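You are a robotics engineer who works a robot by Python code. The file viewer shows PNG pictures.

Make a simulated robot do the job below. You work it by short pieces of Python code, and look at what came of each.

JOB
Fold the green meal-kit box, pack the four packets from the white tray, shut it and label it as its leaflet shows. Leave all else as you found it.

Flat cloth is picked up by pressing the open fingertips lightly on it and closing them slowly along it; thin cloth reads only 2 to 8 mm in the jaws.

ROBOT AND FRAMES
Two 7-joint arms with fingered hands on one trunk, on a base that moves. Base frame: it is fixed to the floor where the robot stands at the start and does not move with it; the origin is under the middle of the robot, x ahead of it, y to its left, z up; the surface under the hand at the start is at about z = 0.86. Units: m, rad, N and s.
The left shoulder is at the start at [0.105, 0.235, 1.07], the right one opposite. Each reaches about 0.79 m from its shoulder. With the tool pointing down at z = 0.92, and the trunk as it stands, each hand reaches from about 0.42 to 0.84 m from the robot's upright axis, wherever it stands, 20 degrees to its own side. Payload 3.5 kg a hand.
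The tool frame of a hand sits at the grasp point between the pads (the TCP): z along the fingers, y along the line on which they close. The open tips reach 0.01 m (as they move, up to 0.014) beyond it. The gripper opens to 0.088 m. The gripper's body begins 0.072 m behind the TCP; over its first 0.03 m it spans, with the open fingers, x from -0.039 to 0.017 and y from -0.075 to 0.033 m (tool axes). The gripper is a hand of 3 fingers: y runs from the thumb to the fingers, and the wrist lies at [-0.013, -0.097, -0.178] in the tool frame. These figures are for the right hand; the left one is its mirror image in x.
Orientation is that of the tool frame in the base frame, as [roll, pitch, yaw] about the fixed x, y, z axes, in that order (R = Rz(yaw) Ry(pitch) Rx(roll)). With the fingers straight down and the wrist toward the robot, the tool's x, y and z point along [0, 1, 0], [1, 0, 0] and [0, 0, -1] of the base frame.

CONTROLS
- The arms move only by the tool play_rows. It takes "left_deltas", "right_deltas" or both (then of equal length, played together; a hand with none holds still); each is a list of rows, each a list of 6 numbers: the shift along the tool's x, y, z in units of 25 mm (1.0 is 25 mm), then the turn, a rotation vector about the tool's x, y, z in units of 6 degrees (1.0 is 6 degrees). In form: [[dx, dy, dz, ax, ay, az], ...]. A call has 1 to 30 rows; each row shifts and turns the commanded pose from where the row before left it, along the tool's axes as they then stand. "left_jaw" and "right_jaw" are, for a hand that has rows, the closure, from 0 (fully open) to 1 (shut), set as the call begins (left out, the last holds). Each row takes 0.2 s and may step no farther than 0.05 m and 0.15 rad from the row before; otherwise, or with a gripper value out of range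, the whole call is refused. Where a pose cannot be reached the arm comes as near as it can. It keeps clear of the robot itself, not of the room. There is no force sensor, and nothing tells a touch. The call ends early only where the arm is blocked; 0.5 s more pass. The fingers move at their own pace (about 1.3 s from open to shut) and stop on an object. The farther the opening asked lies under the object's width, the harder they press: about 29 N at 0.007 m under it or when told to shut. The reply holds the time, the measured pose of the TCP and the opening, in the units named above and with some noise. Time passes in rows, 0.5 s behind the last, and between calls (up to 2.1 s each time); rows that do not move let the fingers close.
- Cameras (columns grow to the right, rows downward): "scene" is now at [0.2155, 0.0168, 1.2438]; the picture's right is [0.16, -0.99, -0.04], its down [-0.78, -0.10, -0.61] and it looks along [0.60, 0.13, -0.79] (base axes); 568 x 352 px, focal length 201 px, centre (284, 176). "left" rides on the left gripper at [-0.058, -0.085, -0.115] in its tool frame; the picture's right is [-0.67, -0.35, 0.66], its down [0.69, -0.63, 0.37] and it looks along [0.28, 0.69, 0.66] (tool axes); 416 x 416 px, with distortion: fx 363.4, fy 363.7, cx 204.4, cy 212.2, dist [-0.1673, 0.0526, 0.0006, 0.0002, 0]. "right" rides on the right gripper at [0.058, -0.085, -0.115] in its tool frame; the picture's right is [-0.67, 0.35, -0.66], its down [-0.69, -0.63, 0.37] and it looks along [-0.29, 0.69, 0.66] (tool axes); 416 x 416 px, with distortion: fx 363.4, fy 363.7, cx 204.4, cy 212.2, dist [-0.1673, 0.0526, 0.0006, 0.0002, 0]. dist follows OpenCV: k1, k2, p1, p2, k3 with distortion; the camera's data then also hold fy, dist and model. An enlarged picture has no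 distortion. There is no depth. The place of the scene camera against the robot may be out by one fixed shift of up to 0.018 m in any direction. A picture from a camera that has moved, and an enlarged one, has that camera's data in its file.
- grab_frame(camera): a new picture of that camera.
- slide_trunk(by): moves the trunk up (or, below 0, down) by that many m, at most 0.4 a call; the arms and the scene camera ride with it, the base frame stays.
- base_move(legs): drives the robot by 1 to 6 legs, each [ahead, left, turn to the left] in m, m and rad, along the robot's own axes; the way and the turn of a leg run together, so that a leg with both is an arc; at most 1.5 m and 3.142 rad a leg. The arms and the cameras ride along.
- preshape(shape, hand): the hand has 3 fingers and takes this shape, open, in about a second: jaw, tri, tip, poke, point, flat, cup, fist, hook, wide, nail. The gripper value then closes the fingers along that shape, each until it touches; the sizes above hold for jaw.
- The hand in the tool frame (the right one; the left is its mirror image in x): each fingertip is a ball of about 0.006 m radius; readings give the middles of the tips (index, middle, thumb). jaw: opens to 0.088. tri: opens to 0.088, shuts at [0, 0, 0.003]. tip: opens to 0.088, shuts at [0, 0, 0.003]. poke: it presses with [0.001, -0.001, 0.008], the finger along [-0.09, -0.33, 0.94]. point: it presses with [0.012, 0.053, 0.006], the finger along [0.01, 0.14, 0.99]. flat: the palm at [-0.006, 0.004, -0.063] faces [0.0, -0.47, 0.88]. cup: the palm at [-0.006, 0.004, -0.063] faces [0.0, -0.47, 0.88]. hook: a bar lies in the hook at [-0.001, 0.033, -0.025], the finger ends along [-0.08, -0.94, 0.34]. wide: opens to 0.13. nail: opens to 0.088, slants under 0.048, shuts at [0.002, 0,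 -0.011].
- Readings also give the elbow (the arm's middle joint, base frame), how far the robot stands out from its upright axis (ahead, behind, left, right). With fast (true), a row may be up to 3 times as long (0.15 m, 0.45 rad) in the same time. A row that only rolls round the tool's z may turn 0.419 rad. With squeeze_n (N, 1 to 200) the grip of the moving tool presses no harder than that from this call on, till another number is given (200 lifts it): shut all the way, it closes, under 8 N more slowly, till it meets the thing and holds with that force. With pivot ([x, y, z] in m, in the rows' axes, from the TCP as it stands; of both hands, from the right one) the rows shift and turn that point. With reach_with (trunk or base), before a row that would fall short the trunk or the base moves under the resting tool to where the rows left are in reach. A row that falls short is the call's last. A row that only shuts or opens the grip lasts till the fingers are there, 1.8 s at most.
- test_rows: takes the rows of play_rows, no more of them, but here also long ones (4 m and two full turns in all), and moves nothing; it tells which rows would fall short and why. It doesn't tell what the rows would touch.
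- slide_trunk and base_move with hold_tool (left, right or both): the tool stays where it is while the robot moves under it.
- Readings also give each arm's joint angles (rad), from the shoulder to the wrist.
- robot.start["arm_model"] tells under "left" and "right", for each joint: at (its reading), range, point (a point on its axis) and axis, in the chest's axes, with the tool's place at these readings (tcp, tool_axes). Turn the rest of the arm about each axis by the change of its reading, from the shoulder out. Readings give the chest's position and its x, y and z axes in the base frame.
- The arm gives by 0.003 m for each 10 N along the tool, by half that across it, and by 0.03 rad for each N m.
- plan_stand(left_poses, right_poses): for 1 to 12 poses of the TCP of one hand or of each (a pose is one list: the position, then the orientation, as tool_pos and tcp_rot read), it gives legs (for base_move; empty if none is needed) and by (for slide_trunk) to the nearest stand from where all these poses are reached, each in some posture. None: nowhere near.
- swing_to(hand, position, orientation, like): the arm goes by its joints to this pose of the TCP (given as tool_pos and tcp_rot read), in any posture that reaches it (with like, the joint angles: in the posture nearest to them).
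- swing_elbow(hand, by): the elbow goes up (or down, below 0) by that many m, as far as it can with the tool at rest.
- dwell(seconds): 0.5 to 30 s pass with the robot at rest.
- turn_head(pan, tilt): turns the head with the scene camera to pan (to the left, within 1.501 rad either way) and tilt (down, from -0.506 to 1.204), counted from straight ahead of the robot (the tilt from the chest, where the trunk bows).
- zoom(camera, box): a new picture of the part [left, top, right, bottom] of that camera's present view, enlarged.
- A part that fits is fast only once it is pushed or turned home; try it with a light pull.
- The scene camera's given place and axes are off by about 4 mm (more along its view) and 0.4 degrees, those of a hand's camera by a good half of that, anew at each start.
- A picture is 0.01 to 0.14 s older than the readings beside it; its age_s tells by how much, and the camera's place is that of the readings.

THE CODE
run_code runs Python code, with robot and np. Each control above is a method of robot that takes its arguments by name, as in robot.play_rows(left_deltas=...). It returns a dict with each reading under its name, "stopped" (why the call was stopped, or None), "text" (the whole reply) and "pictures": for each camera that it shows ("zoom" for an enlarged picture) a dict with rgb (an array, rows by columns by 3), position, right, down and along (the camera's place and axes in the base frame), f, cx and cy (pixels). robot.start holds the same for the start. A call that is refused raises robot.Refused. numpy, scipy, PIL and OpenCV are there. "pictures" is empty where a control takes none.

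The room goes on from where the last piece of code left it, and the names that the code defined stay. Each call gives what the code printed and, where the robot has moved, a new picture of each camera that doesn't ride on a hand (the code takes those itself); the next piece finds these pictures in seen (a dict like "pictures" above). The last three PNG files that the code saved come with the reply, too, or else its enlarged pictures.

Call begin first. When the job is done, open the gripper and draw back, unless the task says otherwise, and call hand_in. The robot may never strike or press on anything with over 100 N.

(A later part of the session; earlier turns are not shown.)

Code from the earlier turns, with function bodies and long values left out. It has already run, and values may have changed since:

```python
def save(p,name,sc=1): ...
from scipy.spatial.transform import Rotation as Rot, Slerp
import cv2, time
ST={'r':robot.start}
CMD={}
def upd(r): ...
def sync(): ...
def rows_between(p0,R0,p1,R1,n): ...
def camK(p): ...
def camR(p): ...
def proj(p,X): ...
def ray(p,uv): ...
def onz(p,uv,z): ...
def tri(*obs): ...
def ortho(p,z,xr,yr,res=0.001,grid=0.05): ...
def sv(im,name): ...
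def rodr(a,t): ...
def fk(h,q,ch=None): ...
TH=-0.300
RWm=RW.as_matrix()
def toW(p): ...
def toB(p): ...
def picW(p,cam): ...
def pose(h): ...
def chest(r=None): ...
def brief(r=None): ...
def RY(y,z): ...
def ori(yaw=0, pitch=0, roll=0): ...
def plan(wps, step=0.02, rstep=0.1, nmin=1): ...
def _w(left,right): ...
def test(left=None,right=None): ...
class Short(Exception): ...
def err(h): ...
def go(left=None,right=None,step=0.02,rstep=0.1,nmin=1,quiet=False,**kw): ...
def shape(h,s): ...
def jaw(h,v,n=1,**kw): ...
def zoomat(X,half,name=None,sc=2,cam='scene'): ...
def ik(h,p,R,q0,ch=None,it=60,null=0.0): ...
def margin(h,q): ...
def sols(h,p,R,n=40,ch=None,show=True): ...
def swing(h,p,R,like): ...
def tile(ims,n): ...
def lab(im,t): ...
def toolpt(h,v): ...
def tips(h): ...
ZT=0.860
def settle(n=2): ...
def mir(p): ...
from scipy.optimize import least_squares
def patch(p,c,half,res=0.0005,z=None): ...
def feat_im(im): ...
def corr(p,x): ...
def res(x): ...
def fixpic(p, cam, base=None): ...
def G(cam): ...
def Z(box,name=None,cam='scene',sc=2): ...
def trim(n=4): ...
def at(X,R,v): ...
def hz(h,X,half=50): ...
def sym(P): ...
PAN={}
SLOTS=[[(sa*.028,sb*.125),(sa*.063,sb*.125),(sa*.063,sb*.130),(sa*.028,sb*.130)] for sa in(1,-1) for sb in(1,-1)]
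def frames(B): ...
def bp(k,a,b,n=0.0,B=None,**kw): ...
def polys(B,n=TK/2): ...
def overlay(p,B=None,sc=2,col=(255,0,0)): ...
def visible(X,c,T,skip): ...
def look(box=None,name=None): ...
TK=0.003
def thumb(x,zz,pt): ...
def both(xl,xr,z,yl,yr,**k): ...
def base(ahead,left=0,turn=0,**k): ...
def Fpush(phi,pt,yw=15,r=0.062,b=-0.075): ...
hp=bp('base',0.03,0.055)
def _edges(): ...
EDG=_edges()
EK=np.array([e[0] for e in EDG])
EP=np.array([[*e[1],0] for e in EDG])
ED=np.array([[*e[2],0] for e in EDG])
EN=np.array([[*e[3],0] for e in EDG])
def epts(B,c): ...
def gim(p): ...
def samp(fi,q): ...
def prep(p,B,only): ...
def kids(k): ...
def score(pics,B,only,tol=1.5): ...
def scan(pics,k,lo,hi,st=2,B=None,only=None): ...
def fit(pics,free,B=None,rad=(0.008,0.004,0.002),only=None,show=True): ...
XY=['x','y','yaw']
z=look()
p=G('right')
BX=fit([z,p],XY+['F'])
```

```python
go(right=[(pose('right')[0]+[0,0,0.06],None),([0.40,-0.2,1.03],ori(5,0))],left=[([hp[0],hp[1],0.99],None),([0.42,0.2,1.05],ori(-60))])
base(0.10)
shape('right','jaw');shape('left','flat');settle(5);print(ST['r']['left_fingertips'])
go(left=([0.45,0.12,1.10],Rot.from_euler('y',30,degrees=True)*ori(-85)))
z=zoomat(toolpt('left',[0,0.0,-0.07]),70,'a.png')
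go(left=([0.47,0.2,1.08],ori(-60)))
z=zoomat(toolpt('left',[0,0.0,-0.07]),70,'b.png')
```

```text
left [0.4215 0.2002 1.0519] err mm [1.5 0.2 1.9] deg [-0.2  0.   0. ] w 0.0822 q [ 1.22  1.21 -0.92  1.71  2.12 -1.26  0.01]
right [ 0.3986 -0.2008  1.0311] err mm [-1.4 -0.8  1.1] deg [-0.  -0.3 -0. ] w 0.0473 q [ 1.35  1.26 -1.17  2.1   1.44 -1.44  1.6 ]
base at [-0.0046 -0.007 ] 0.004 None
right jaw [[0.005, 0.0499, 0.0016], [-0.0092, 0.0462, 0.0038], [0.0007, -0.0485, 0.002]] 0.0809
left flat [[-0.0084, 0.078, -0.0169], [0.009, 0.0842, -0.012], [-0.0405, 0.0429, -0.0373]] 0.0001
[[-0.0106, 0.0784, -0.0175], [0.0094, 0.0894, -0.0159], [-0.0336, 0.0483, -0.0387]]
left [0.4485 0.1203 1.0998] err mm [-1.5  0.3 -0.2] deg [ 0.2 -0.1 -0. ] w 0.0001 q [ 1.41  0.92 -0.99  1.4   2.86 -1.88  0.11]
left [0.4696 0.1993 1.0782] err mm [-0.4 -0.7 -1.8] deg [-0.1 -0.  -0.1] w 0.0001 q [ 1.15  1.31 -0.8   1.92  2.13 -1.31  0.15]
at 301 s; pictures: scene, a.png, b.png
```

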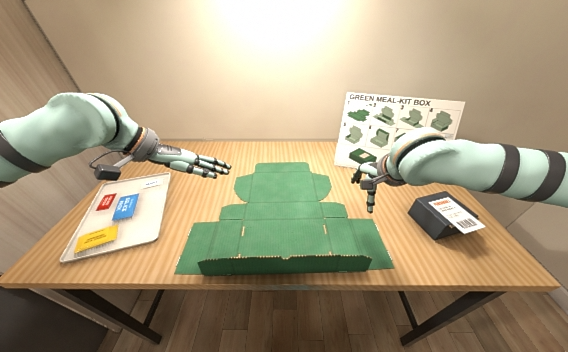

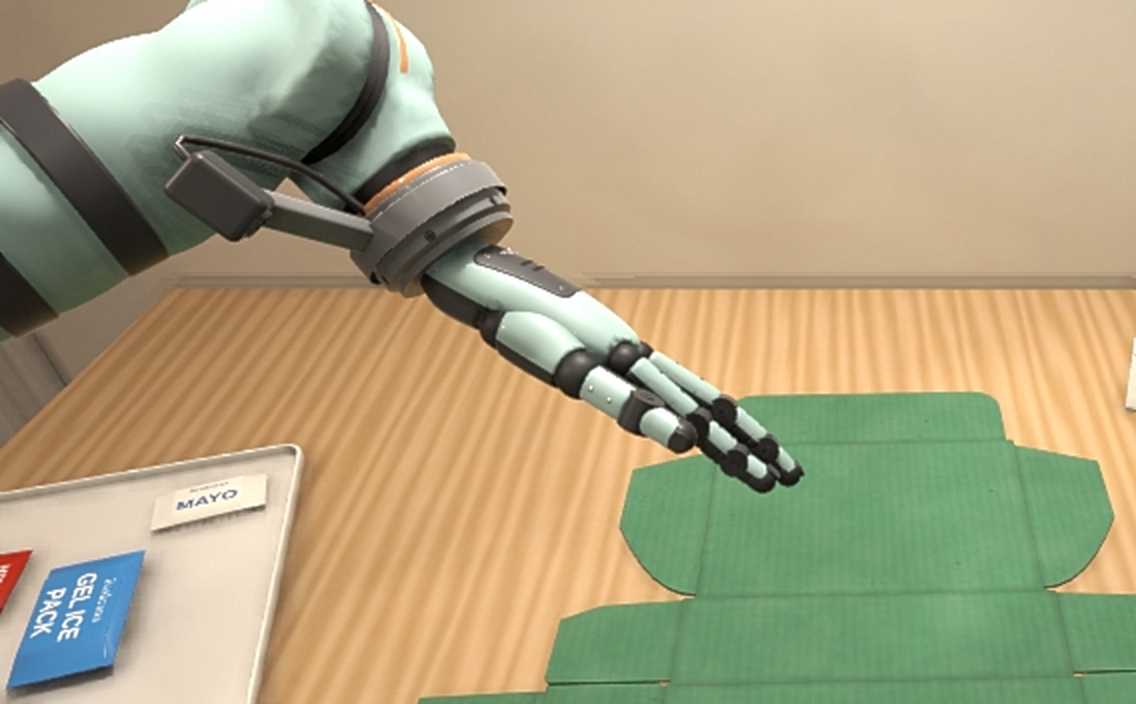

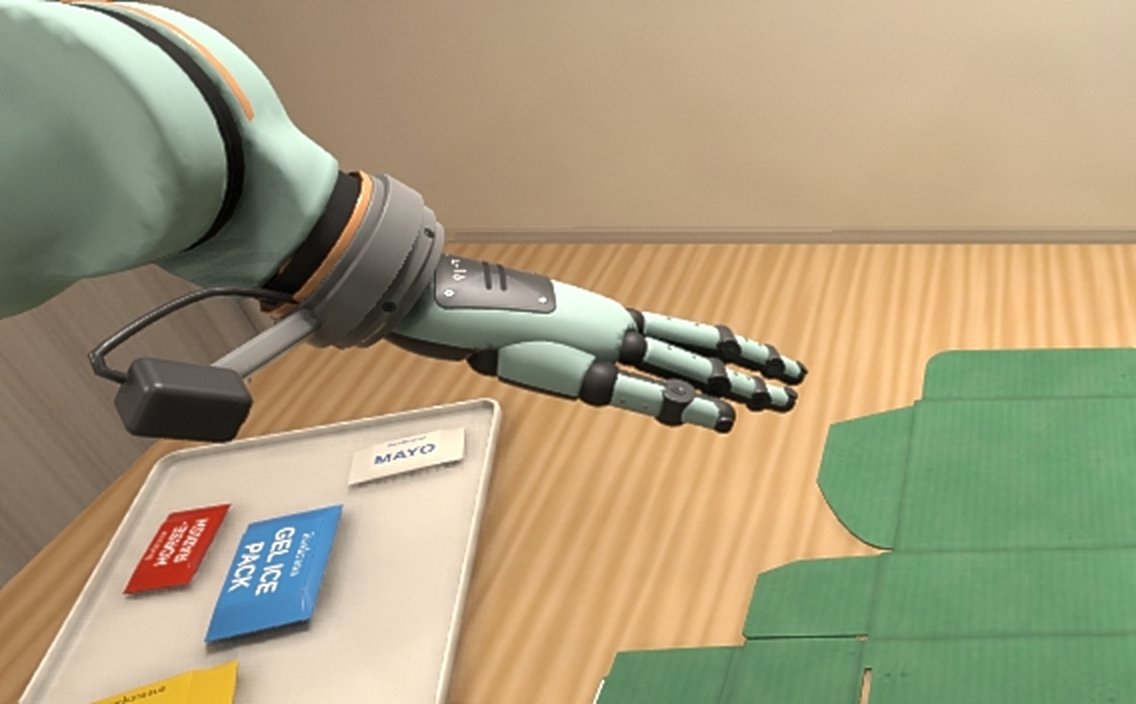

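```python
IM_=(0.006,0.025,-0.069);MM_=(-0.010,0.027,-0.072);TC_=(0.002,-0.028,-0.085)
CURL=[(-.009,.026,-.027),(-.008,.001,-.028),(-.007,-.003,-.04)]
FS={ # index(PIP,DIP,tip), middle, thumb(MCP,IP,tip)
('jaw',0):[(.006,.038,-.031),(.006,.045,-.011),(.006,.049,.002),(-.01,.05,-.034),(-.01,.052,-.012),(-.0095,.05,.003),(0,-.0365,-.045),(0,-.046,-.016),(0,-.05,.001)],
('jaw',1):[(.005,.012,-.030),(.005,.007,-.009),(.005,.005,.003),(-.009,.027,-.027),(-.009,.014,-.006),(-.009,.005,.003),(0,-.024,-.045),(0,-.015,-.014),(0,-.007,.003)],
('nail',0):[(.002,.038,-.031),(.001,.045,-.011),(0,.048,.002)]+CURL+[(0,-.0365,-.045),(0,-.046,-.016),(0,-.05,.001)],
('nail',.3):[(.002,.045,-.034),(.001,.042,-.013),(0,.036,-.002)]+CURL+[(0,-.039,-.047),(0,-.049,-.019),(0,-.037,-.002)],
('nail',.5):[(.002,.049,-.036),(.001,.04,-.017),(0,.0275,-.011)]+CURL+[(0,-.039,-.046),(0,-.047,-.019),(0,-.028,-.011)],
('nail',1):[(.003,.032,-.029),(.003,.017,-.013),(.003,.004,-.010)]+CURL+[(0,-.036,-.046),(0,-.028,-.017),(0.001,-.006,-.0105)],
('tip',0):[(.002,.038,-.031),(.001,.045,-.011),(0,.048,.002)]+CURL+[(0,-.0365,-.045),(0,-.046,-.016),(0,-.05,.001)],
('tip',1):[(.002,.022,-.029),(.001,.014,-.008),(0,.005,.003)]+CURL+[(0,-.030,-.045),(0,-.019,-.014),(0,-.007,.003)],
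('poke',0):[(.004,.018,-.029),(.003,.009,-.008),(.0018,.0005,.003),(-.009,.031,-.027),(-.008,.005,-.024),(-.008,-.003,-.036),(.006,-.034,-.043),(.013,-.011,-.022),(.009,.001,-.033)],
('point',0):[(.01,.047,-.035),(.011,.054,-.015),(.012,.054,-.001),(-.009,.022,-.025),(-.008,0,-.028),(-.008,-.007,-.043),(.01,-.011,-.052),(.015,.015,-.03),(.016,.028,-.023)],
('hook',0):[(.006,.053,-.04),(.006,.044,-.018),(.0065,.031,-.012),(-.009,.055,-.037),(-.009,.046,-.013),(-.0085,.033,-.007),(.027,.005,-.065),(.035,.027,-.048),(.04,.0415,-.0355)],
('flat',0):[(.008,.054,-.042),(.01,.069,-.027),(.0106,.0784,-.0175),(-.01,.06,-.043),(-.01,.079,-.026),(-.0094,.0894,-.016),(.024,.007,-.066),(.03,.033,-.048),(.034,.048,-.039)],
}
def fingers(s,c=0):
    ks=sorted(k[1] for k in FS if k[0]==s);A=np.array([FS[s,k] for k in ks])
    return np.array([[np.interp(c,ks,A[:,i,j]) for j in range(3)] for i in range(9)])
def caps(a,b,r,name,r2=None,st=0.006):
    a,b=np.array(a,float),np.array(b,float);n=max(1,int(np.ceil(np.linalg.norm(b-a)/max(st,r*0.6))));r2=r if r2 is None else r2
    return [(a+(b-a)*t,r+(r2-r)*t,name) for t in np.linspace(0,1,n+1)]
_HS={}
def hand_local(h,s,c=0):
    key=(h,s,round(c,2))
    if key in _HS: return _HS[key]
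    F=fingers(s,c);S=[]
    for nm,m,(p1,p2,p3) in(('idx',IM_,F[:3]),('mid',MM_,F[3:6])):
        S+=caps(m,p1,0.0075,nm+'1')+caps(p1,p2,0.007,nm+'2')+caps(p2,p3,0.0065,nm+'3',0.006)
    S+=caps(TC_,F[6],0.0135,'th1',0.011)+caps(F[6],F[7],0.008,'th2')+caps(F[7],F[8],0.007,'th3',0.006)
    for x in(-0.010,0.005): S+=caps((x,0.018,-0.077),(x-0.005,-0.045,-0.115),0.011,'palm',0.017)
    w=np.array([-0.013,-0.064,-0.134]);ax=np.array([0,0.6,0.8]);e1=np.array([1.,0,0]);e2=np.cross(ax,e1)
    for t in np.arange(0,6.28,0.52): S+=[(w+0.002*ax+0.025*(np.cos(t)*e1+np.sin(t)*e2),0.014,'disc')]
    S+=caps(w-0.02*ax,w-0.055*ax,0.036,'wrist',0.046)
    S+=caps((0.016,-0.076,-0.122),(0.05,-0.092,-0.122),0.008,'mount')+[(np.array([0.062,-0.096,-0.125]),0.022,'cam')]
    P=np.array([x[0] for x in S]);
    if h=='left': P=P*[-1,1,1]
    _HS[key]=(P,np.array([x[1] for x in S]),np.array([x[2] for x in S]));return _HS[key]
def spheres(h,ps,s,c=0,q=None):
    P,r,n=hand_local(h,s,c);P=ps[0]+ps[1].apply(P)
    if q is not None:
        t,M,pts,ax=fk(h,q);pts=pts+(ps[0]-t);S=caps(pts[3],pts[4],0.055,'elbow',0.05)+caps(pts[4],pts[5],0.05,'forearm',0.052)+caps(pts[2],pts[3],0.058,'upper')
        P=np.vstack([P,[x[0] for x in S]]);r=np.r_[r,[x[1] for x in S]];n=np.r_[n,[x[2] for x in S]]
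    return P,r,n
def pdist(P,k,T):
    R,o_=T[k];L=(P-o_)@R;V=np.array(PAN[k][3]);A=V;Bv=np.roll(V,-1,0);d=Bv-A
    t=np.clip(((L[:,None,:2]-A)*d).sum(2)/(d*d).sum(1),0,1);D=np.linalg.norm(L[:,None,:2]-(A+t[...,None]*d),axis=2).min(1)
    with np.errstate(all='ignore'):
        cr=((A[:,1]>L[:,None,1])!=(Bv[:,1]>L[:,None,1]))&(L[:,None,0]<d[:,0]*(L[:,None,1]-A[:,1])/d[:,1]+A[:,0])
    D[cr.sum(1)%2==1]=0
    return np.hypot(D,np.maximum(np.abs(L[:,2])-TK/2,0))
def clear(S,B=None,thr=0.006,other=None):
    P,r,n=S;T=frames(B or BX);out={}
    def add(k,d):
        for nm in np.unique(n[d<thr]): out[str(nm)+':'+k]=int(round(1000*d[n==nm].min()))
    for k in PAN: add(k,pdist(P,k,T)-r)
    add('table',np.hypot(np.maximum(0.349-P[:,0],0),np.maximum(P[:,2]-ZT,0))-r)
    for k,(c,Rm,hw) in OBST.items(): add(k,np.linalg.norm(np.maximum(np.abs((P-c)@Rm)-hw,0),axis=1)-r-0.004)
    if other is not None:
        D=np.linalg.norm(P[:,None]-other[0][None],axis=2)-r[:,None]-other[1][None];add('other',D.min(1)-0.006)
    return out
OBST={}
def drawS(p,Ss,sc=2,im=None):
    im=cv2.resize(p['rgb'],None,fx=sc,fy=sc,interpolation=cv2.INTER_CUBIC) if im is None else im;ov=im.copy()
    for P,r,n in Ss:
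        uv=proj(p,P)*sc;d=(P-p['position'])@p['along']
        for u,rr,dd in zip(uv,r,d):
            if dd>0.02 and np.abs(u).max()<4000: cv2.circle(ov,(int(u[0]),int(u[1])),int(rr*p['f']*sc/dd),(255,0,255),1,cv2.LINE_AA)
    return cv2.addWeighted(im,0.6,ov,0.4,0)
def cur(h,c=0): return spheres(h,pose(h),ST['r'][h+'_shape'],c,ST['r'][h+'_joint angles'])
p=G('scene');sv(drawS(p,[cur('left'),cur('right')],3),'a.png')
sv(drawS(z,[cur('left')]),'b.png')
sv(ortho(p,0.862,(0.3,1.1),(-0.75,0.75),res=0.001),'c.png')
```

```text
at 301 s; pictures: a.png, b.png, c.png
```

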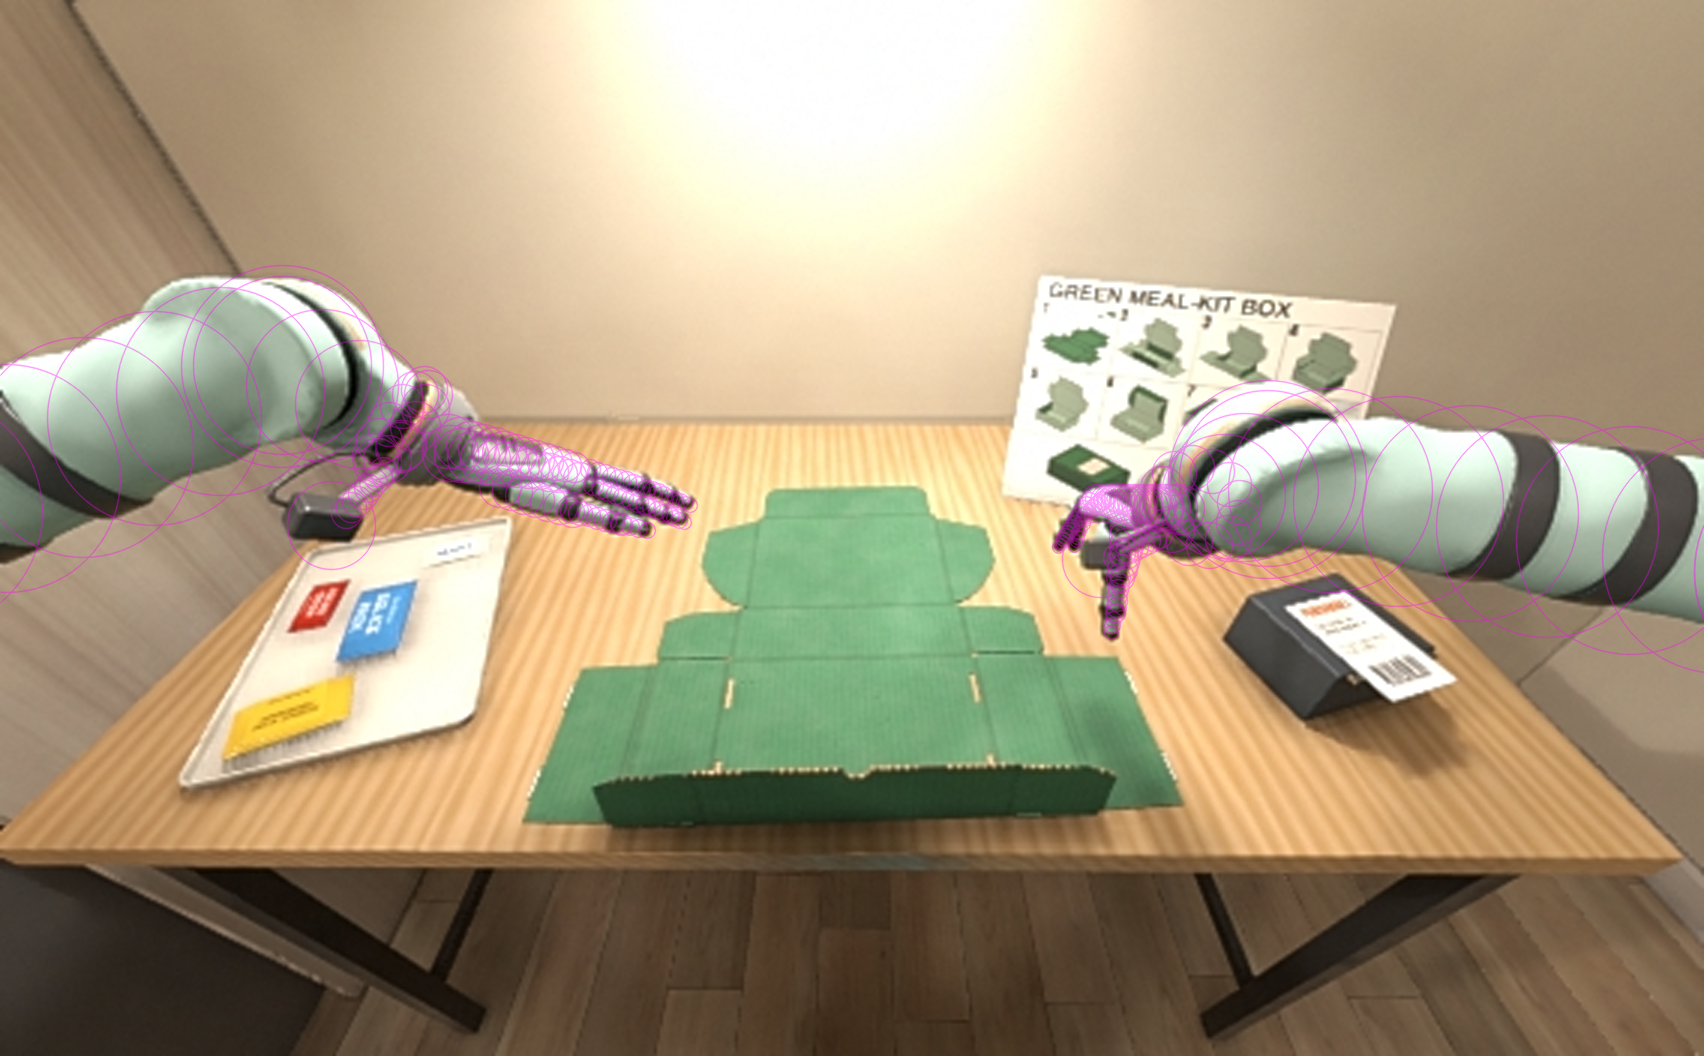

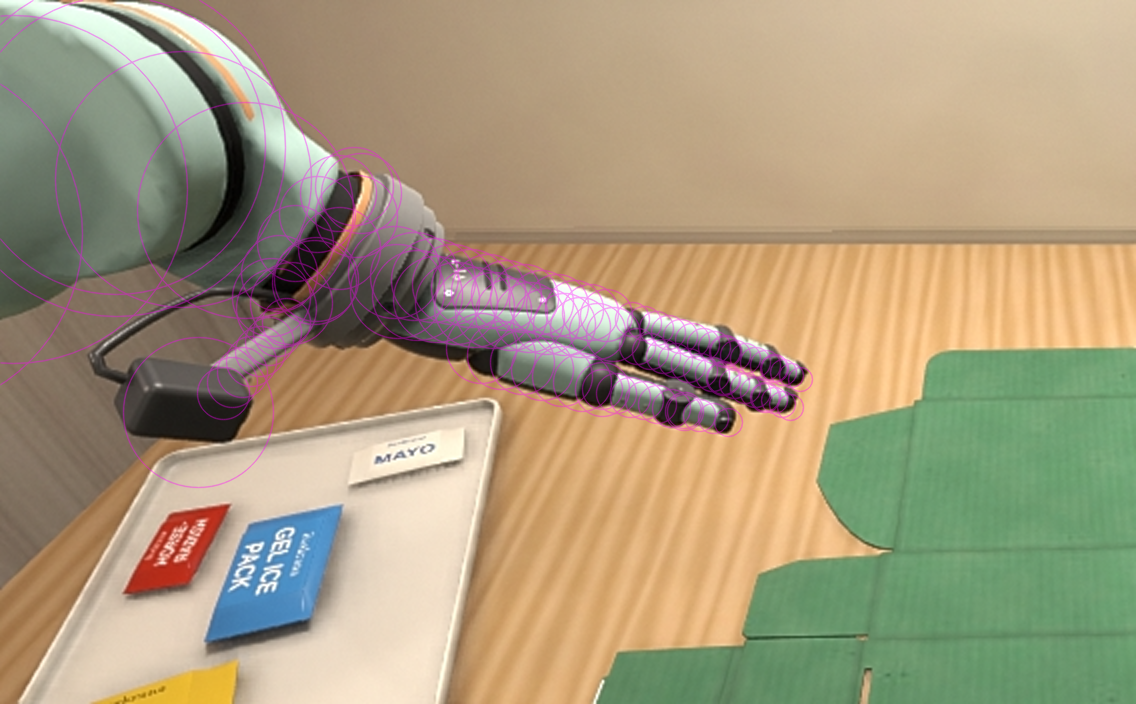

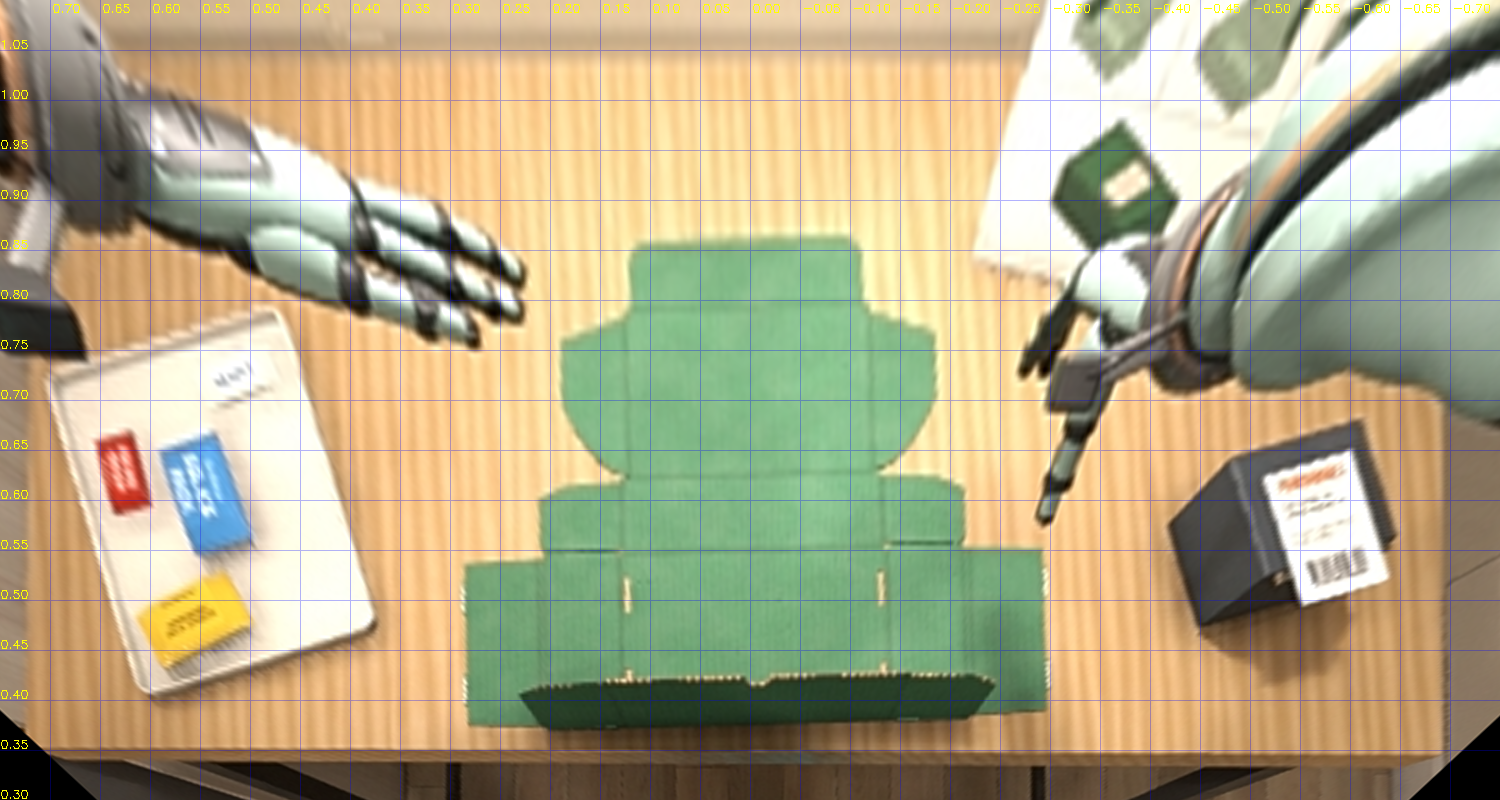

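```python
import inspect
def hand_local(h,s,c=0):
    key=(h,s,round(c,2))
    if key in _HS: return _HS[key]
    F=fingers(s,c);S=[]
    for nm,m,(p1,p2,p3) in(('idx',IM_,F[:3]),('mid',MM_,F[3:6])):
        S+=caps(m,p1,0.0075,nm+'1')+caps(p1,p2,0.007,nm+'2')+caps(p2,p3,0.0065,nm+'3',0.006)
    S+=caps(TC_,F[6],0.0135,'th1',0.011)+caps(F[6],F[7],0.008,'th2')+caps(F[7],F[8],0.007,'th3',0.006)
    for x in(-0.010,0.005): S+=caps((x,0.018,-0.077),(x-0.005,-0.045,-0.115),0.011,'palm',0.016)
    w=np.array([-0.013,-0.064,-0.134]);ax=np.array([0,0.6,0.8]);e1=np.array([1.,0,0]);e2=np.cross(ax,e1)
    for d in(0,0.013):
        for t in np.arange(0,6.28,0.52): S+=[(w+d*ax+0.024*(np.cos(t)*e1+np.sin(t)*e2),0.012,'disc')]
    S+=caps(w-0.02*ax,w-0.055*ax,0.036,'wrist',0.046)
    S+=caps((0.016,-0.076,-0.122),(0.05,-0.092,-0.122),0.007,'mount')+[(np.array([0.062,-0.097,-0.127]),0.021,'cam')]
    P=np.array([x[0] for x in S])
    if h=='left': P=P*[-1,1,1]
    _HS[key]=(P,np.array([x[1] for x in S]),np.array([x[2] for x in S]));return _HS[key]
_HS.clear()
rz=lambda d:Rot.from_euler('z',d,degrees=True).as_matrix()
OBST={'tray':(np.array([0.595,0.535,0.87]),rz(17.5),np.array([0.168,0.128,0.016])),'printer':(np.array([0.53,-0.487,0.895]),rz(17.5),np.array([0.078,0.056,0.04])),'leaflet':(np.array([0.85,-0.42,1.0]),rz(-15),np.array([0.062,0.2,0.14]))}
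def check(h,path,s,c=0,Bs=None,other=None,start=None,q0=None,thr=0.005,sub=False,ign=()):
    q=np.array(q0 if q0 is not None else ST['r'][h+'_joint angles']);cu=start or CMD[h];ch=chest()
    for k,(p,R) in enumerate(path):
        n=max(1,int(np.linalg.norm(p-cu[0])/0.03),int((cu[1].inv()*R).magnitude()/0.2));sl=Slerp([0,1],Rot.concatenate([cu[1],R]));B=Bs[k] if isinstance(Bs,list) else Bs;out={}
        for i in range(1,n+1):
            pi,Ri=cu[0]+(p-cu[0])*i/n,sl(i/n);q,e,_=ik(h,pi,Ri,q,ch,it=25)
            if sub or i==n:
                for kk,v in clear(spheres(h,(pi,Ri),s,c,q),B,thr,other[k] if isinstance(other,list) else other).items():
                    if not any(g in kk for g in ign): out[kk]=min(v,out.get(kk,99))
        print(h[0],k,'IKERR %.3f'%e if e>0.002 else 'ok','m %.2f q4 %.2f'%(margin(h,q),q[3]),out);cu=(np.array(p,float),R)
    return q
z=look();BX=fit(z,XY+['F'])
gp=bp('F',-.140,-.032);Rg=ori(BX['yaw'],-10)
far=bp('tuck',.400,0)
def lifted(deg):
    # blank turned about its far edge
    Rr_=Rot.from_rotvec(np.radians(deg)*rz(BX['yaw'])[:,1]);c=np.array([BX['x'],BX['y'],ZT+TK/2]);c2=far+Rr_.apply(c-far)
    return Rr_,dict(BX,x=c2[0],y=c2[1],z=c2[2]-c[2],pitch=deg)
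rp=[(gp+[0,0,0.07],Rg),(gp,Rg)]+[(far+lifted(d)[0].apply(gp-far),lifted(d)[0]*Rg) for d in(6,12,17)]
check('right',rp,'jaw',0,[BX,BX]+[lifted(d)[1] for d in(6,12,17)]);print(test(right=rp));print(rp[-1][0])
TF=np.array([0,0.085,-0.0165]);Rf=ori(-62,12);BL=lifted(17)[1]
tipF=bp('lid',.215,.115);tipF[2]=0.873;dirF=Rf.apply([0,1,0])*[1,1,0];dirF/=np.linalg.norm(dirF)
lp=[at(tipF-0.11*dirF+[0,0,0.12],Rf,TF),at(tipF-0.11*dirF+[0,0,0.005],Rf,TF),at(tipF-0.04*dirF,Rf,TF),at(tipF,Rf,TF)]
check('left',lp,'flat',0,BL);print(test(left=lp))
```

```text
fit {'x': 0.4627, 'y': -0.005, 'yaw': 1.5, 'F': 94.4} n 424 med 0.93
r 0 ok m 0.33 q4 2.19 {}
r 1 ok m 0.38 q4 2.13 {}
r 2 ok m 0.43 q4 2.08 {}
r 3 ok m 0.55 q4 1.97 {}
r 4 ok m 0.69 q4 1.82 {}
every row is in reach
right fingertips at the last pose, as now bent (base frame): [[0.563, 0.024, 1.03], [0.558, 0.011, 1.028], [0.476, 0.044, 1.076]]
[ 0.4185 -0.0382  1.0539]
l 0 ok m 0.59 q4 1.17 {}
l 1 ok m 0.63 q4 0.92 {}
l 2 ok m 0.70 q4 0.75 {}
l 3 ok m 0.55 q4 0.59 {'palm:eBL': -5, 'cam:IL': -4, 'forearm:IL': -1}
every row is in reach
left fingertips at the last pose, as now bent (base frame): [[0.8, 0.108, 0.872], [0.82, 0.101, 0.873], [0.769, 0.137, 0.887]]
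at 301 s; pictures: scene, 395_zoom.png
```

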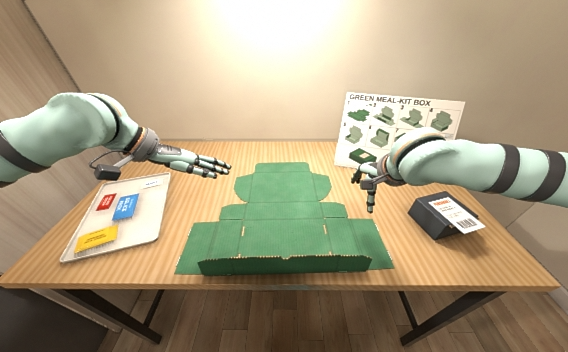

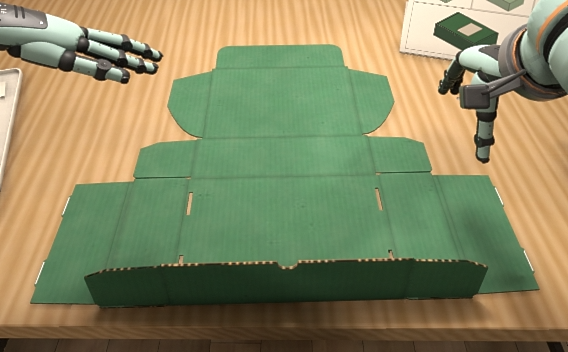

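```python
CHOFF=np.zeros(3)
def chest(r=None):
    r=r or ST['r']; return toW(r['chest position'])+CHOFF,RWm.T@np.array(r['chest axes']).T
CHOFF[:]=[0.04,0,0]
Rg=ori(BX['yaw']+10,-15)
rp=[(gp+[0,0,0.07],Rg),(gp,Rg)]+[(far+lifted(d)[0].apply(gp-far),lifted(d)[0]*Rg) for d in(6,12,17)]
check('right',rp,'jaw',0,[BX,BX]+[lifted(d)[1] for d in(6,12,17)])
for yw,a_ in((-75,.225),(-80,.225),(-85,.215)):
    Rf=ori(yw,12);tipF=bp('lid',a_,.12);tipF[2]=0.873;dirF=Rf.apply([0,1,0])*[1,1,0];dirF/=np.linalg.norm(dirF)
    lp=[at(tipF-0.10*dirF+[0,0,0.12],Rf,TF),at(tipF-0.10*dirF+[0,0,0.005],Rf,TF),at(tipF-0.04*dirF,Rf,TF),at(tipF,Rf,TF)]
    print(yw);check('left',lp,'flat',0,BL)
CHOFF[:]=0
```

```text
r 0 ok m 0.24 q4 2.27 {}
r 1 ok m 0.30 q4 2.21 {}
r 2 ok m 0.35 q4 2.17 {}
r 3 ok m 0.46 q4 2.05 {}
r 4 ok m 0.60 q4 1.92 {}
-75
l 0 ok m 0.38 q4 0.78 {}
l 1 IKERR 0.003 m 0.20 q4 0.23 {}
l 2 IKERR 0.003 m 0.17 q4 0.20 {}
l 3 IKERR 0.006 m 0.06 q4 0.09 {'mid1:dL': -3}
-80
l 0 ok m 0.16 q4 0.19 {}
l 1 IKERR 0.035 m 0.00 q4 0.07 {}
l 2 IKERR 0.031 m 0.00 q4 0.07 {}
l 3 IKERR 0.032 m 0.05 q4 0.47 {'idx1:dL': 5, 'mid1:dL': -4}
-85
l 0 IKERR 0.024 m 0.19 q4 0.43 {}
l 1 IKERR 0.056 m 0.00 q4 0.03 {}
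l 2 IKERR 0.045 m 0.00 q4 0.03 {}
l 3 IKERR 0.040 m 0.05 q4 0.43 {'mid1:dL': -3}
at 301 s; pictures: none, as the robot has not moved
```

```python
CHYAW=[0.0]
def basepos():
    xy=ST['r']['robot x, y, heading'];return toW([xy[0],xy[1],0]),np.degrees(xy[2]-TH)
def chest(r=None):
    r=r or ST['r'];b=basepos()[0];M=rz(CHYAW[0]); return b+M@(toW(r['chest position'])-b)+CHOFF,M@RWm.T@np.array(r['chest axes']).T
CHOFF[:]=[0.06,0.04,0];CHYAW[0]=-20
check('right',rp,'jaw',0,[BX,BX]+[lifted(d)[1] for d in(6,12,17)])
for yw,a_ in((-75,.225),(-80,.225),(-85,.215)):
    Rf=ori(yw,12);tipF=bp('lid',a_,.12);tipF[2]=0.873;dirF=Rf.apply([0,1,0])*[1,1,0];dirF/=np.linalg.norm(dirF)
    lp=[at(tipF-0.10*dirF+[0,0,0.12],Rf,TF),at(tipF-0.10*dirF+[0,0,0.005],Rf,TF),at(tipF-0.04*dirF,Rf,TF),at(tipF,Rf,TF)]
    print(yw);q=check('left',lp,'flat',0,BL)
# the fold itself
def Bpush(phi,yw,pt,rl=0,a_=.19,b_=.09): return at(bp('lid',a_,b_,-0.012,B=dict(BX,B=phi)),ori(yw,pt,rl),TF)
fs=[20,40,60,80,100,115,127]
bpth=[Bpush(f,-80-min(f,80)/8,20+min(f,60)/5) for f in fs]
hold=(bp('base',0.055,-0.06)+[0,0,0.0095],ori(75))
H=spheres('right',hold,'jaw')
check('left',bpth,'flat',0,[dict(BX,B=f) for f in fs],start=lp[-1],q0=q,other=H)
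for f in(60,70,80,90): check('right',[hold],'jaw',0,dict(BX,B=f,lid=8))
CHOFF[:]=0;CHYAW[0]=0
```

```text
r 0 ok m 0.39 q4 2.12 {}
r 1 ok m 0.44 q4 2.07 {}
r 2 ok m 0.51 q4 2.00 {}
r 3 ok m 0.64 q4 1.87 {}
r 4 ok m 0.65 q4 1.72 {}
-75
l 0 ok m 0.00 q4 1.47 {}
l 1 ok m 0.05 q4 1.27 {}
l 2 ok m 0.18 q4 1.29 {}
l 3 ok m 0.26 q4 1.28 {'mid1:dL': -3}
-80
l 0 ok m 0.00 q4 1.32 {}
l 1 ok m 0.05 q4 1.10 {}
l 2 ok m 0.17 q4 1.15 {}
l 3 ok m 0.24 q4 1.17 {'idx1:dL': 5, 'mid1:dL': -4}
-85
l 0 ok m 0.00 q4 1.21 {}
l 1 ok m 0.06 q4 0.97 {}
l 2 ok m 0.17 q4 1.07 {}
l 3 ok m 0.24 q4 1.11 {'mid1:dL': -3}
l 0 ok m 0.15 q4 1.25 {'th3:B': -1, 'idx1:lid': -2, 'idx2:lid': -7, 'idx3:lid': -3, 'mid1:lid': -6, 'mid2:lid': -6, 'mid3:lid': 1, 'th3:lid': 4, 'th1:eBL': 1, 'th2:eBL': -2, 'th3:eBL': -1, 'idx1:dL': -7, 'idx2:dL': -7, 'mid1:dL': -8, 'mid2:dL': -7, 'palm:dL': 2, 'th3:dL': 4}
l 1 ok m 0.08 q4 1.32 {'idx1:lid': -1, 'idx2:lid': -7, 'idx3:lid': -5, 'mid1:lid': 0, 'mid2:lid': 0, 'idx1:dL': -8, 'idx2:dL': -7, 'mid1:dL': -8, 'mid2:dL': 0, 'palm:dL': -8, 'th2:dL': 5}
l 2 ok m 0.01 q4 1.42 {'idx1:lid': 0, 'idx2:lid': -6, 'idx3:lid': -5, 'idx1:dL': -8, 'idx2:dL': -7, 'mid1:dL': 2, 'palm:dL': -4}
l 3 ok m 0.00 q4 1.57 {'idx1:lid': 0, 'idx2:lid': -6, 'idx3:lid': -5, 'idx1:dL': -5, 'idx2:dL': -5, 'palm:dL': -4, 'th2:dL': 4}
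l 4 ok m 0.01 q4 1.74 {'idx1:lid': 1, 'idx2:lid': -6, 'idx3:lid': -6, 'idx1:dL': -3, 'idx2:dL': -3, 'palm:dL': 1, 'th1:dL': 5, 'th2:dL': 3}
l 5 ok m 0.03 q4 1.83 {'idx1:lid': 2, 'idx2:lid': -5, 'idx3:lid': -6, 'idx1:dL': -1, 'idx2:dL': -2, 'palm:dL': 5, 'th1:dL': 2, 'th2:dL': 0}
l 6 ok m 0.04 q4 1.89 {'idx1:lid': 4, 'idx2:lid': -4, 'idx3:lid': -5, 'idx1:dL': 1, 'idx2:dL': -1, 'th1:dL': -1, 'th2:dL': -3, 'th3:dL': 3}
r 0 ok m 0.82 q4 1.31 {'idx3:base': 0, 'mid3:base': -1, 'th3:base': 1, 'mid3:B': 2, 'idx3:table': 3, 'mid3:table': 2, 'th3:table': 4}
r 0 ok m 0.82 q4 1.31 {'idx3:base': 0, 'mid3:base': -1, 'th3:base': 1, 'mid3:B': 2, 'idx3:table': 3, 'mid3:table': 2, 'th3:table': 4}
r 0 ok m 0.82 q4 1.31 {'idx3:base': 0, 'mid3:base': -1, 'th3:base': 1, 'mid2:B': 2, 'mid3:B': 1, 'idx3:table': 3, 'mid3:table': 2, 'th3:table': 4}
r 0 ok m 0.82 q4 1.31 {'idx3:base': 0, 'mid3:base': -1, 'th3:base': 1, 'mid1:B': -2, 'mid2:B': -2, 'mid3:B': -1, 'disc:lid': -11, 'forearm:lid': -7, 'mid1:lid': 4, 'palm:lid': 2, 'wrist:lid': -6, 'disc:dR': -10, 'forearm:dR': -23, 'wrist:dR': -17, 'idx3:table': 3, 'mid3:table': 2, 'th3:table': 4}
at 301 s; pictures: none, as the robot has not moved
```

```python
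go(left=([0.47,0.27,1.08],ori(-50)),right=([0.42,-0.12,1.05],ori(10,-10)))
base(0.05,0.03,0);base(0,0,-0.22)
upd(robot.turn_head(pan=0.15,tilt=0.68))
z=look();BX=fit(z,XY+['F']);sv(overlay(z),'a.png')
gp=bp('F',-.140,-.032);far=bp('tuck',.400,0);BL=lifted(17)[1]
Rg=ori(BX['yaw']+5,-12)
rp=[(gp+[0,0,0.07],Rg),(gp,Rg)]+[(far+lifted(d)[0].apply(gp-far),lifted(d)[0]*Rg) for d in(6,12,17)]
check('right',rp,'jaw',0,[BX,BX]+[lifted(d)[1] for d in(6,12,17)],sub=True);print(test(right=rp))
Rf=ori(-77,12);tipF=bp('lid',.225,.12);tipF[2]=0.873;dirF=Rf.apply([0,1,0])*[1,1,0];dirF/=np.linalg.norm(dirF)
lp=[at(tipF-0.10*dirF+[0,0,0.12],Rf,TF),at(tipF-0.10*dirF+[0,0,0.005],Rf,TF),at(tipF-0.04*dirF,Rf,TF),at(tipF,Rf,TF)]
print(check('left',lp,'flat',0,BL,sub=True));print(test(left=lp))
```

```text
left [0.4696 0.2711 1.08  ] err mm [-0.4  1.1 -0. ] deg [-0.1  0.2  0. ] w 0.0001 q [ 1.04  1.49 -0.74  1.91  2.16 -1.24  0.12]
right [ 0.4199 -0.121   1.0513] err mm [-0.1 -1.   1.3] deg [ 0.1 -0.1  0.2] w 0.0881 q [ 1.56  1.11 -1.24  2.21  1.76 -1.67  1.82]
base at [0.0474 0.0266] 0.004 None
base at [0.0419 0.0274] -0.225 None
fit {'x': 0.4617, 'y': -0.0047, 'yaw': 1.5, 'F': 94.3} n 428 med 0.77
r 0 ok m 0.31 q4 2.20 {}
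r 1 ok m 0.37 q4 2.14 {}
r 2 ok m 0.42 q4 2.09 {}
r 3 ok m 0.54 q4 1.97 {}
r 4 ok m 0.69 q4 1.83 {}
every row is in reach
right fingertips at the last pose, as now bent (base frame): [[0.561, 0.028, 1.029], [0.557, 0.015, 1.027], [0.474, 0.04, 1.078]]
l 0 ok m 0.29 q4 1.19 {}
l 1 ok m 0.36 q4 0.95 {}
l 2 ok m 0.46 q4 0.97 {}
l 3 ok m 0.52 q4 0.97 {'mid1:dL': -3}
[ 0.804   0.8868 -0.7148  0.9676  2.3436 -1.1925 -1.0329]
every row is in reach
left fingertips at the last pose, as now bent (base frame): [[0.813, 0.11, 0.872], [0.83, 0.098, 0.874], [0.791, 0.146, 0.888]]
at 310 s; pictures: scene, a.png
```

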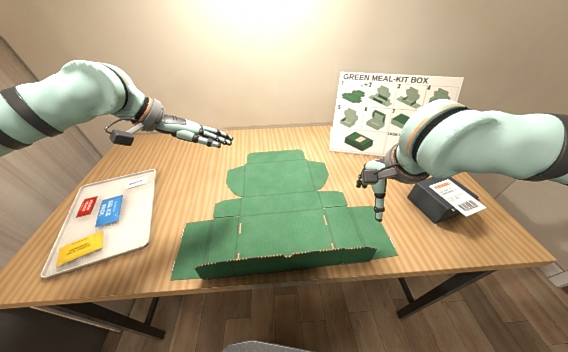

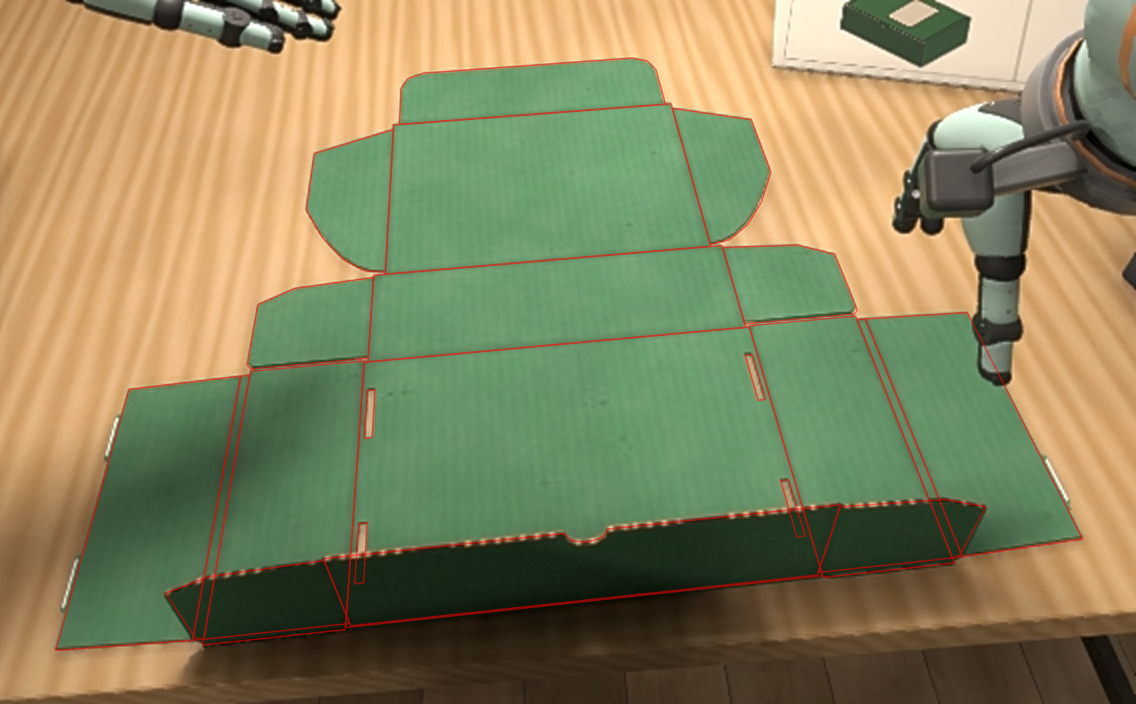

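```python
Rg=ori(BX['yaw'],-10)
rp=[(gp+[0,0,0.07],Rg),(gp,Rg)]+[(far+lifted(d)[0].apply(gp-far),lifted(d)[0]*Rg) for d in(3,6,9,12,15,17)]
go(right=rp[0],right_jaw=0.55,squeeze_n=18);go(right=rp[1],step=0.012)
jaw('right',1,squeeze_n=18)
go(right=rp[2:4],step=0.008);z=look();sv(overlay(z,lifted(6)[1]),'a.png')
go(right=rp[4:],left=lp[0],step=0.012);z=look();sv(overlay(z,BL),'b.png');sv(overlay(G('left'),BL),'c.png')
```

```text
right [ 0.3779 -0.0411  0.984 ] err mm [-2.7 -2.4 -1.3] deg [-0.1 -0.1 -0. ] w 0.0395 q [ 1.65  0.63 -1.44  2.25  1.61 -1.78  2.33]
right [ 0.3805 -0.0405  0.9162] err mm [-0.2 -1.7  0.9] deg [-0.1 -0.1 -0. ] w 0.0397 q [ 1.47  0.56 -1.54  2.18  1.38 -1.76  2.31]
right jaw 1 [[0.0046, 0.0039, 0.0032], [-0.0099, 0.0037, 0.0043], [-0.0006, -0.0066, 0.0033]] 0.0002
right [ 0.3877 -0.0397  0.9663] err mm [-1.1 -1.1  0.9] deg [-0.1 -0.2 -0. ] w 0.0002 q [ 1.59  0.6  -1.44  2.14  1.65 -1.73  2.2 ]
left [0.6442 0.2939 0.9595] err mm [ 1.1 -2.3  0.3] deg [ 0.3  0.1 -0.1] w 0.0001 q [ 0.73  1.24 -0.57  1.23  2.54 -1.4  -0.86]
right [ 0.3938 -0.0409  0.9908] err mm [-1.2 -2.5  0.7] deg [-0.1  0.1  0.1] w 0.0002 q [ 1.63  0.62 -1.38  2.09  1.79 -1.74  2.12]
at 323 s; pictures: scene, a.png, b.png, c.png
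```

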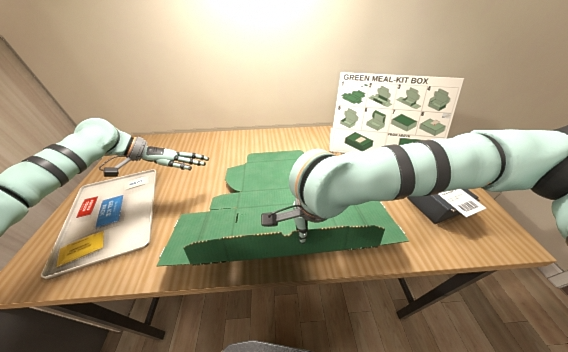

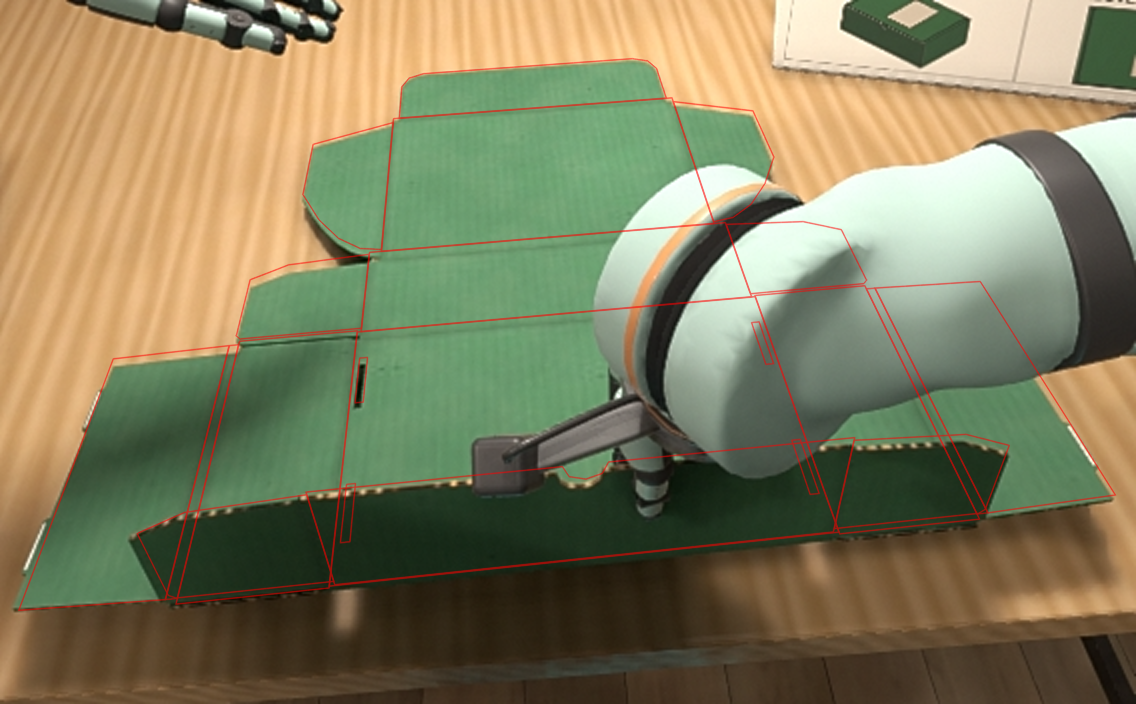

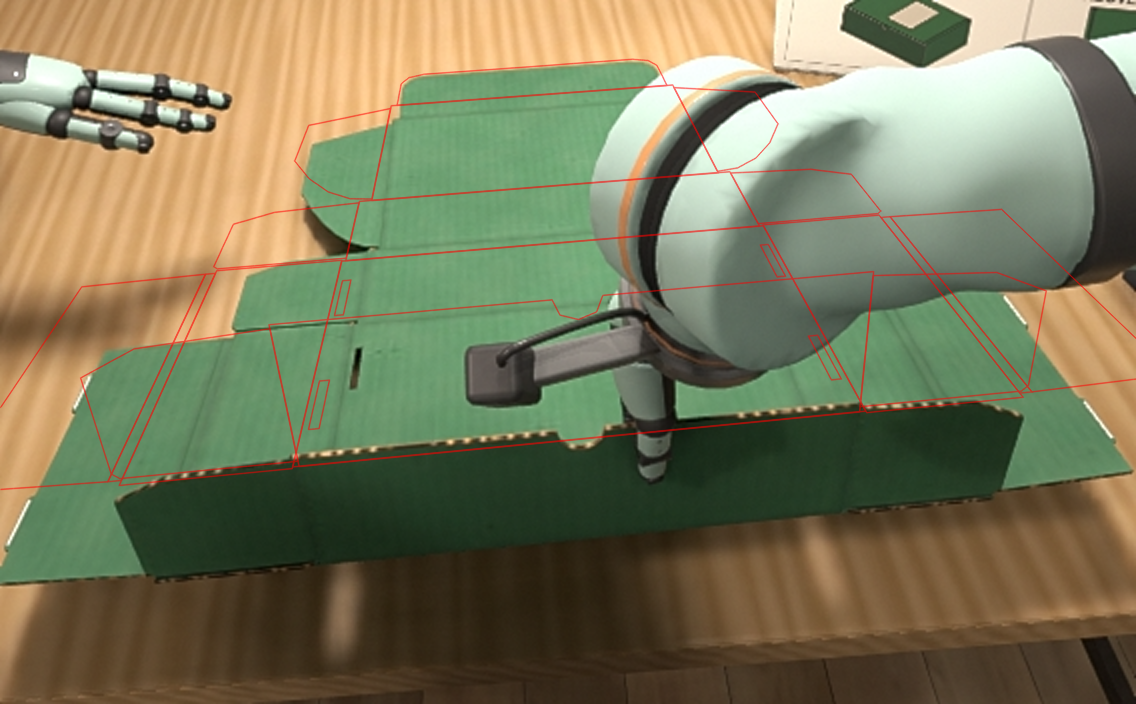

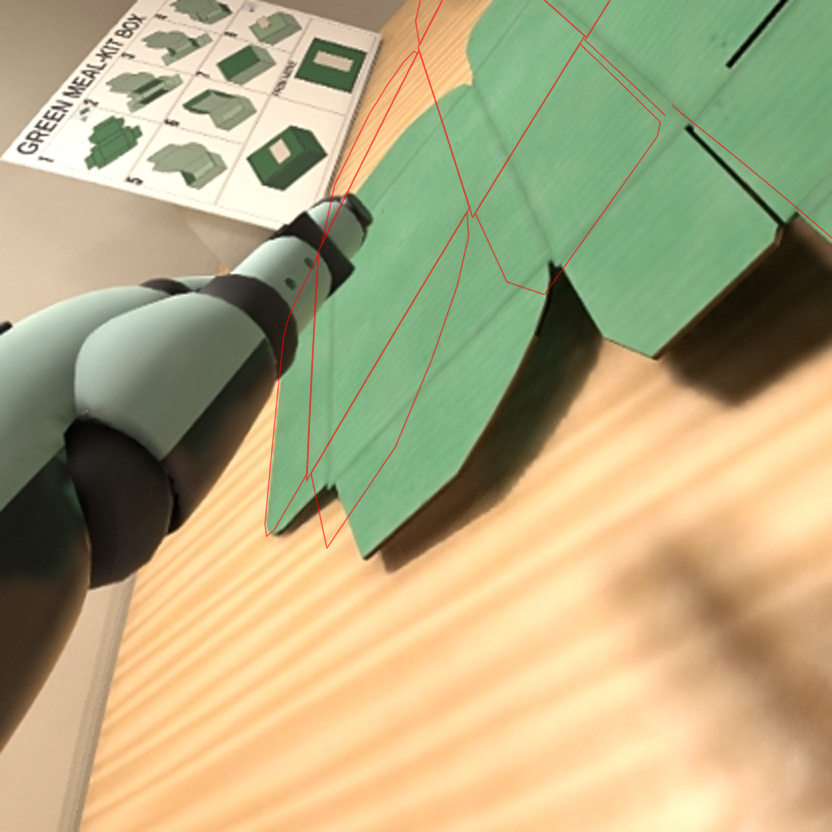

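```python
def _w(left,right):
    w={}
    for h,x in(('left',left),('right',right)):
        if x is not None: w[h]=[x] if isinstance(x,tuple) else list(x)
    n=max(len(v) for v in w.values())
    return {h:v+[v[-1]]*(n-len(v)) for h,v in w.items()}
go(right=rp[5:],step=0.012)
z=look();p=G('left')
B1=dict(BL,pitch=21,B=5,lid=5,tuck=3,F=92);B1['z']-=0.008
B1=fit([z,p],XY+['z','pitch','roll','B','lid','tuck','F'],B=B1,rad=(0.02,0.015,0.008,0.004,0.002))
sv(overlay(z,B1),'a.png');sv(overlay(p,B1),'b.png')
for a_,b_ in((.2,.17),(.235,.188),(.3,.188)): print(bp('dL',a_,b_,B=B1))
```

```text
right [ 0.4155 -0.0375  1.0524] err mm [-1.9  0.3 -1.5] deg [ 0.3 -0.3  0.1] w 0.0002 q [ 1.76  0.64 -1.31  1.89  2.12 -1.78  1.93]
fit {'x': 0.4772, 'y': -0.005, 'yaw': 1.2, 'z': 0.1114, 'pitch': 19.7, 'roll': -0.5, 'B': 1.5, 'lid': 3.3, 'tuck': 0.3, 'F': 90.3} n 455 med 0.43
[0.6632 0.1688 0.9091]
[0.6966 0.1875 0.9   ]
[0.7594 0.1888 0.8834]
at 325 s; pictures: scene, a.png, b.png
```

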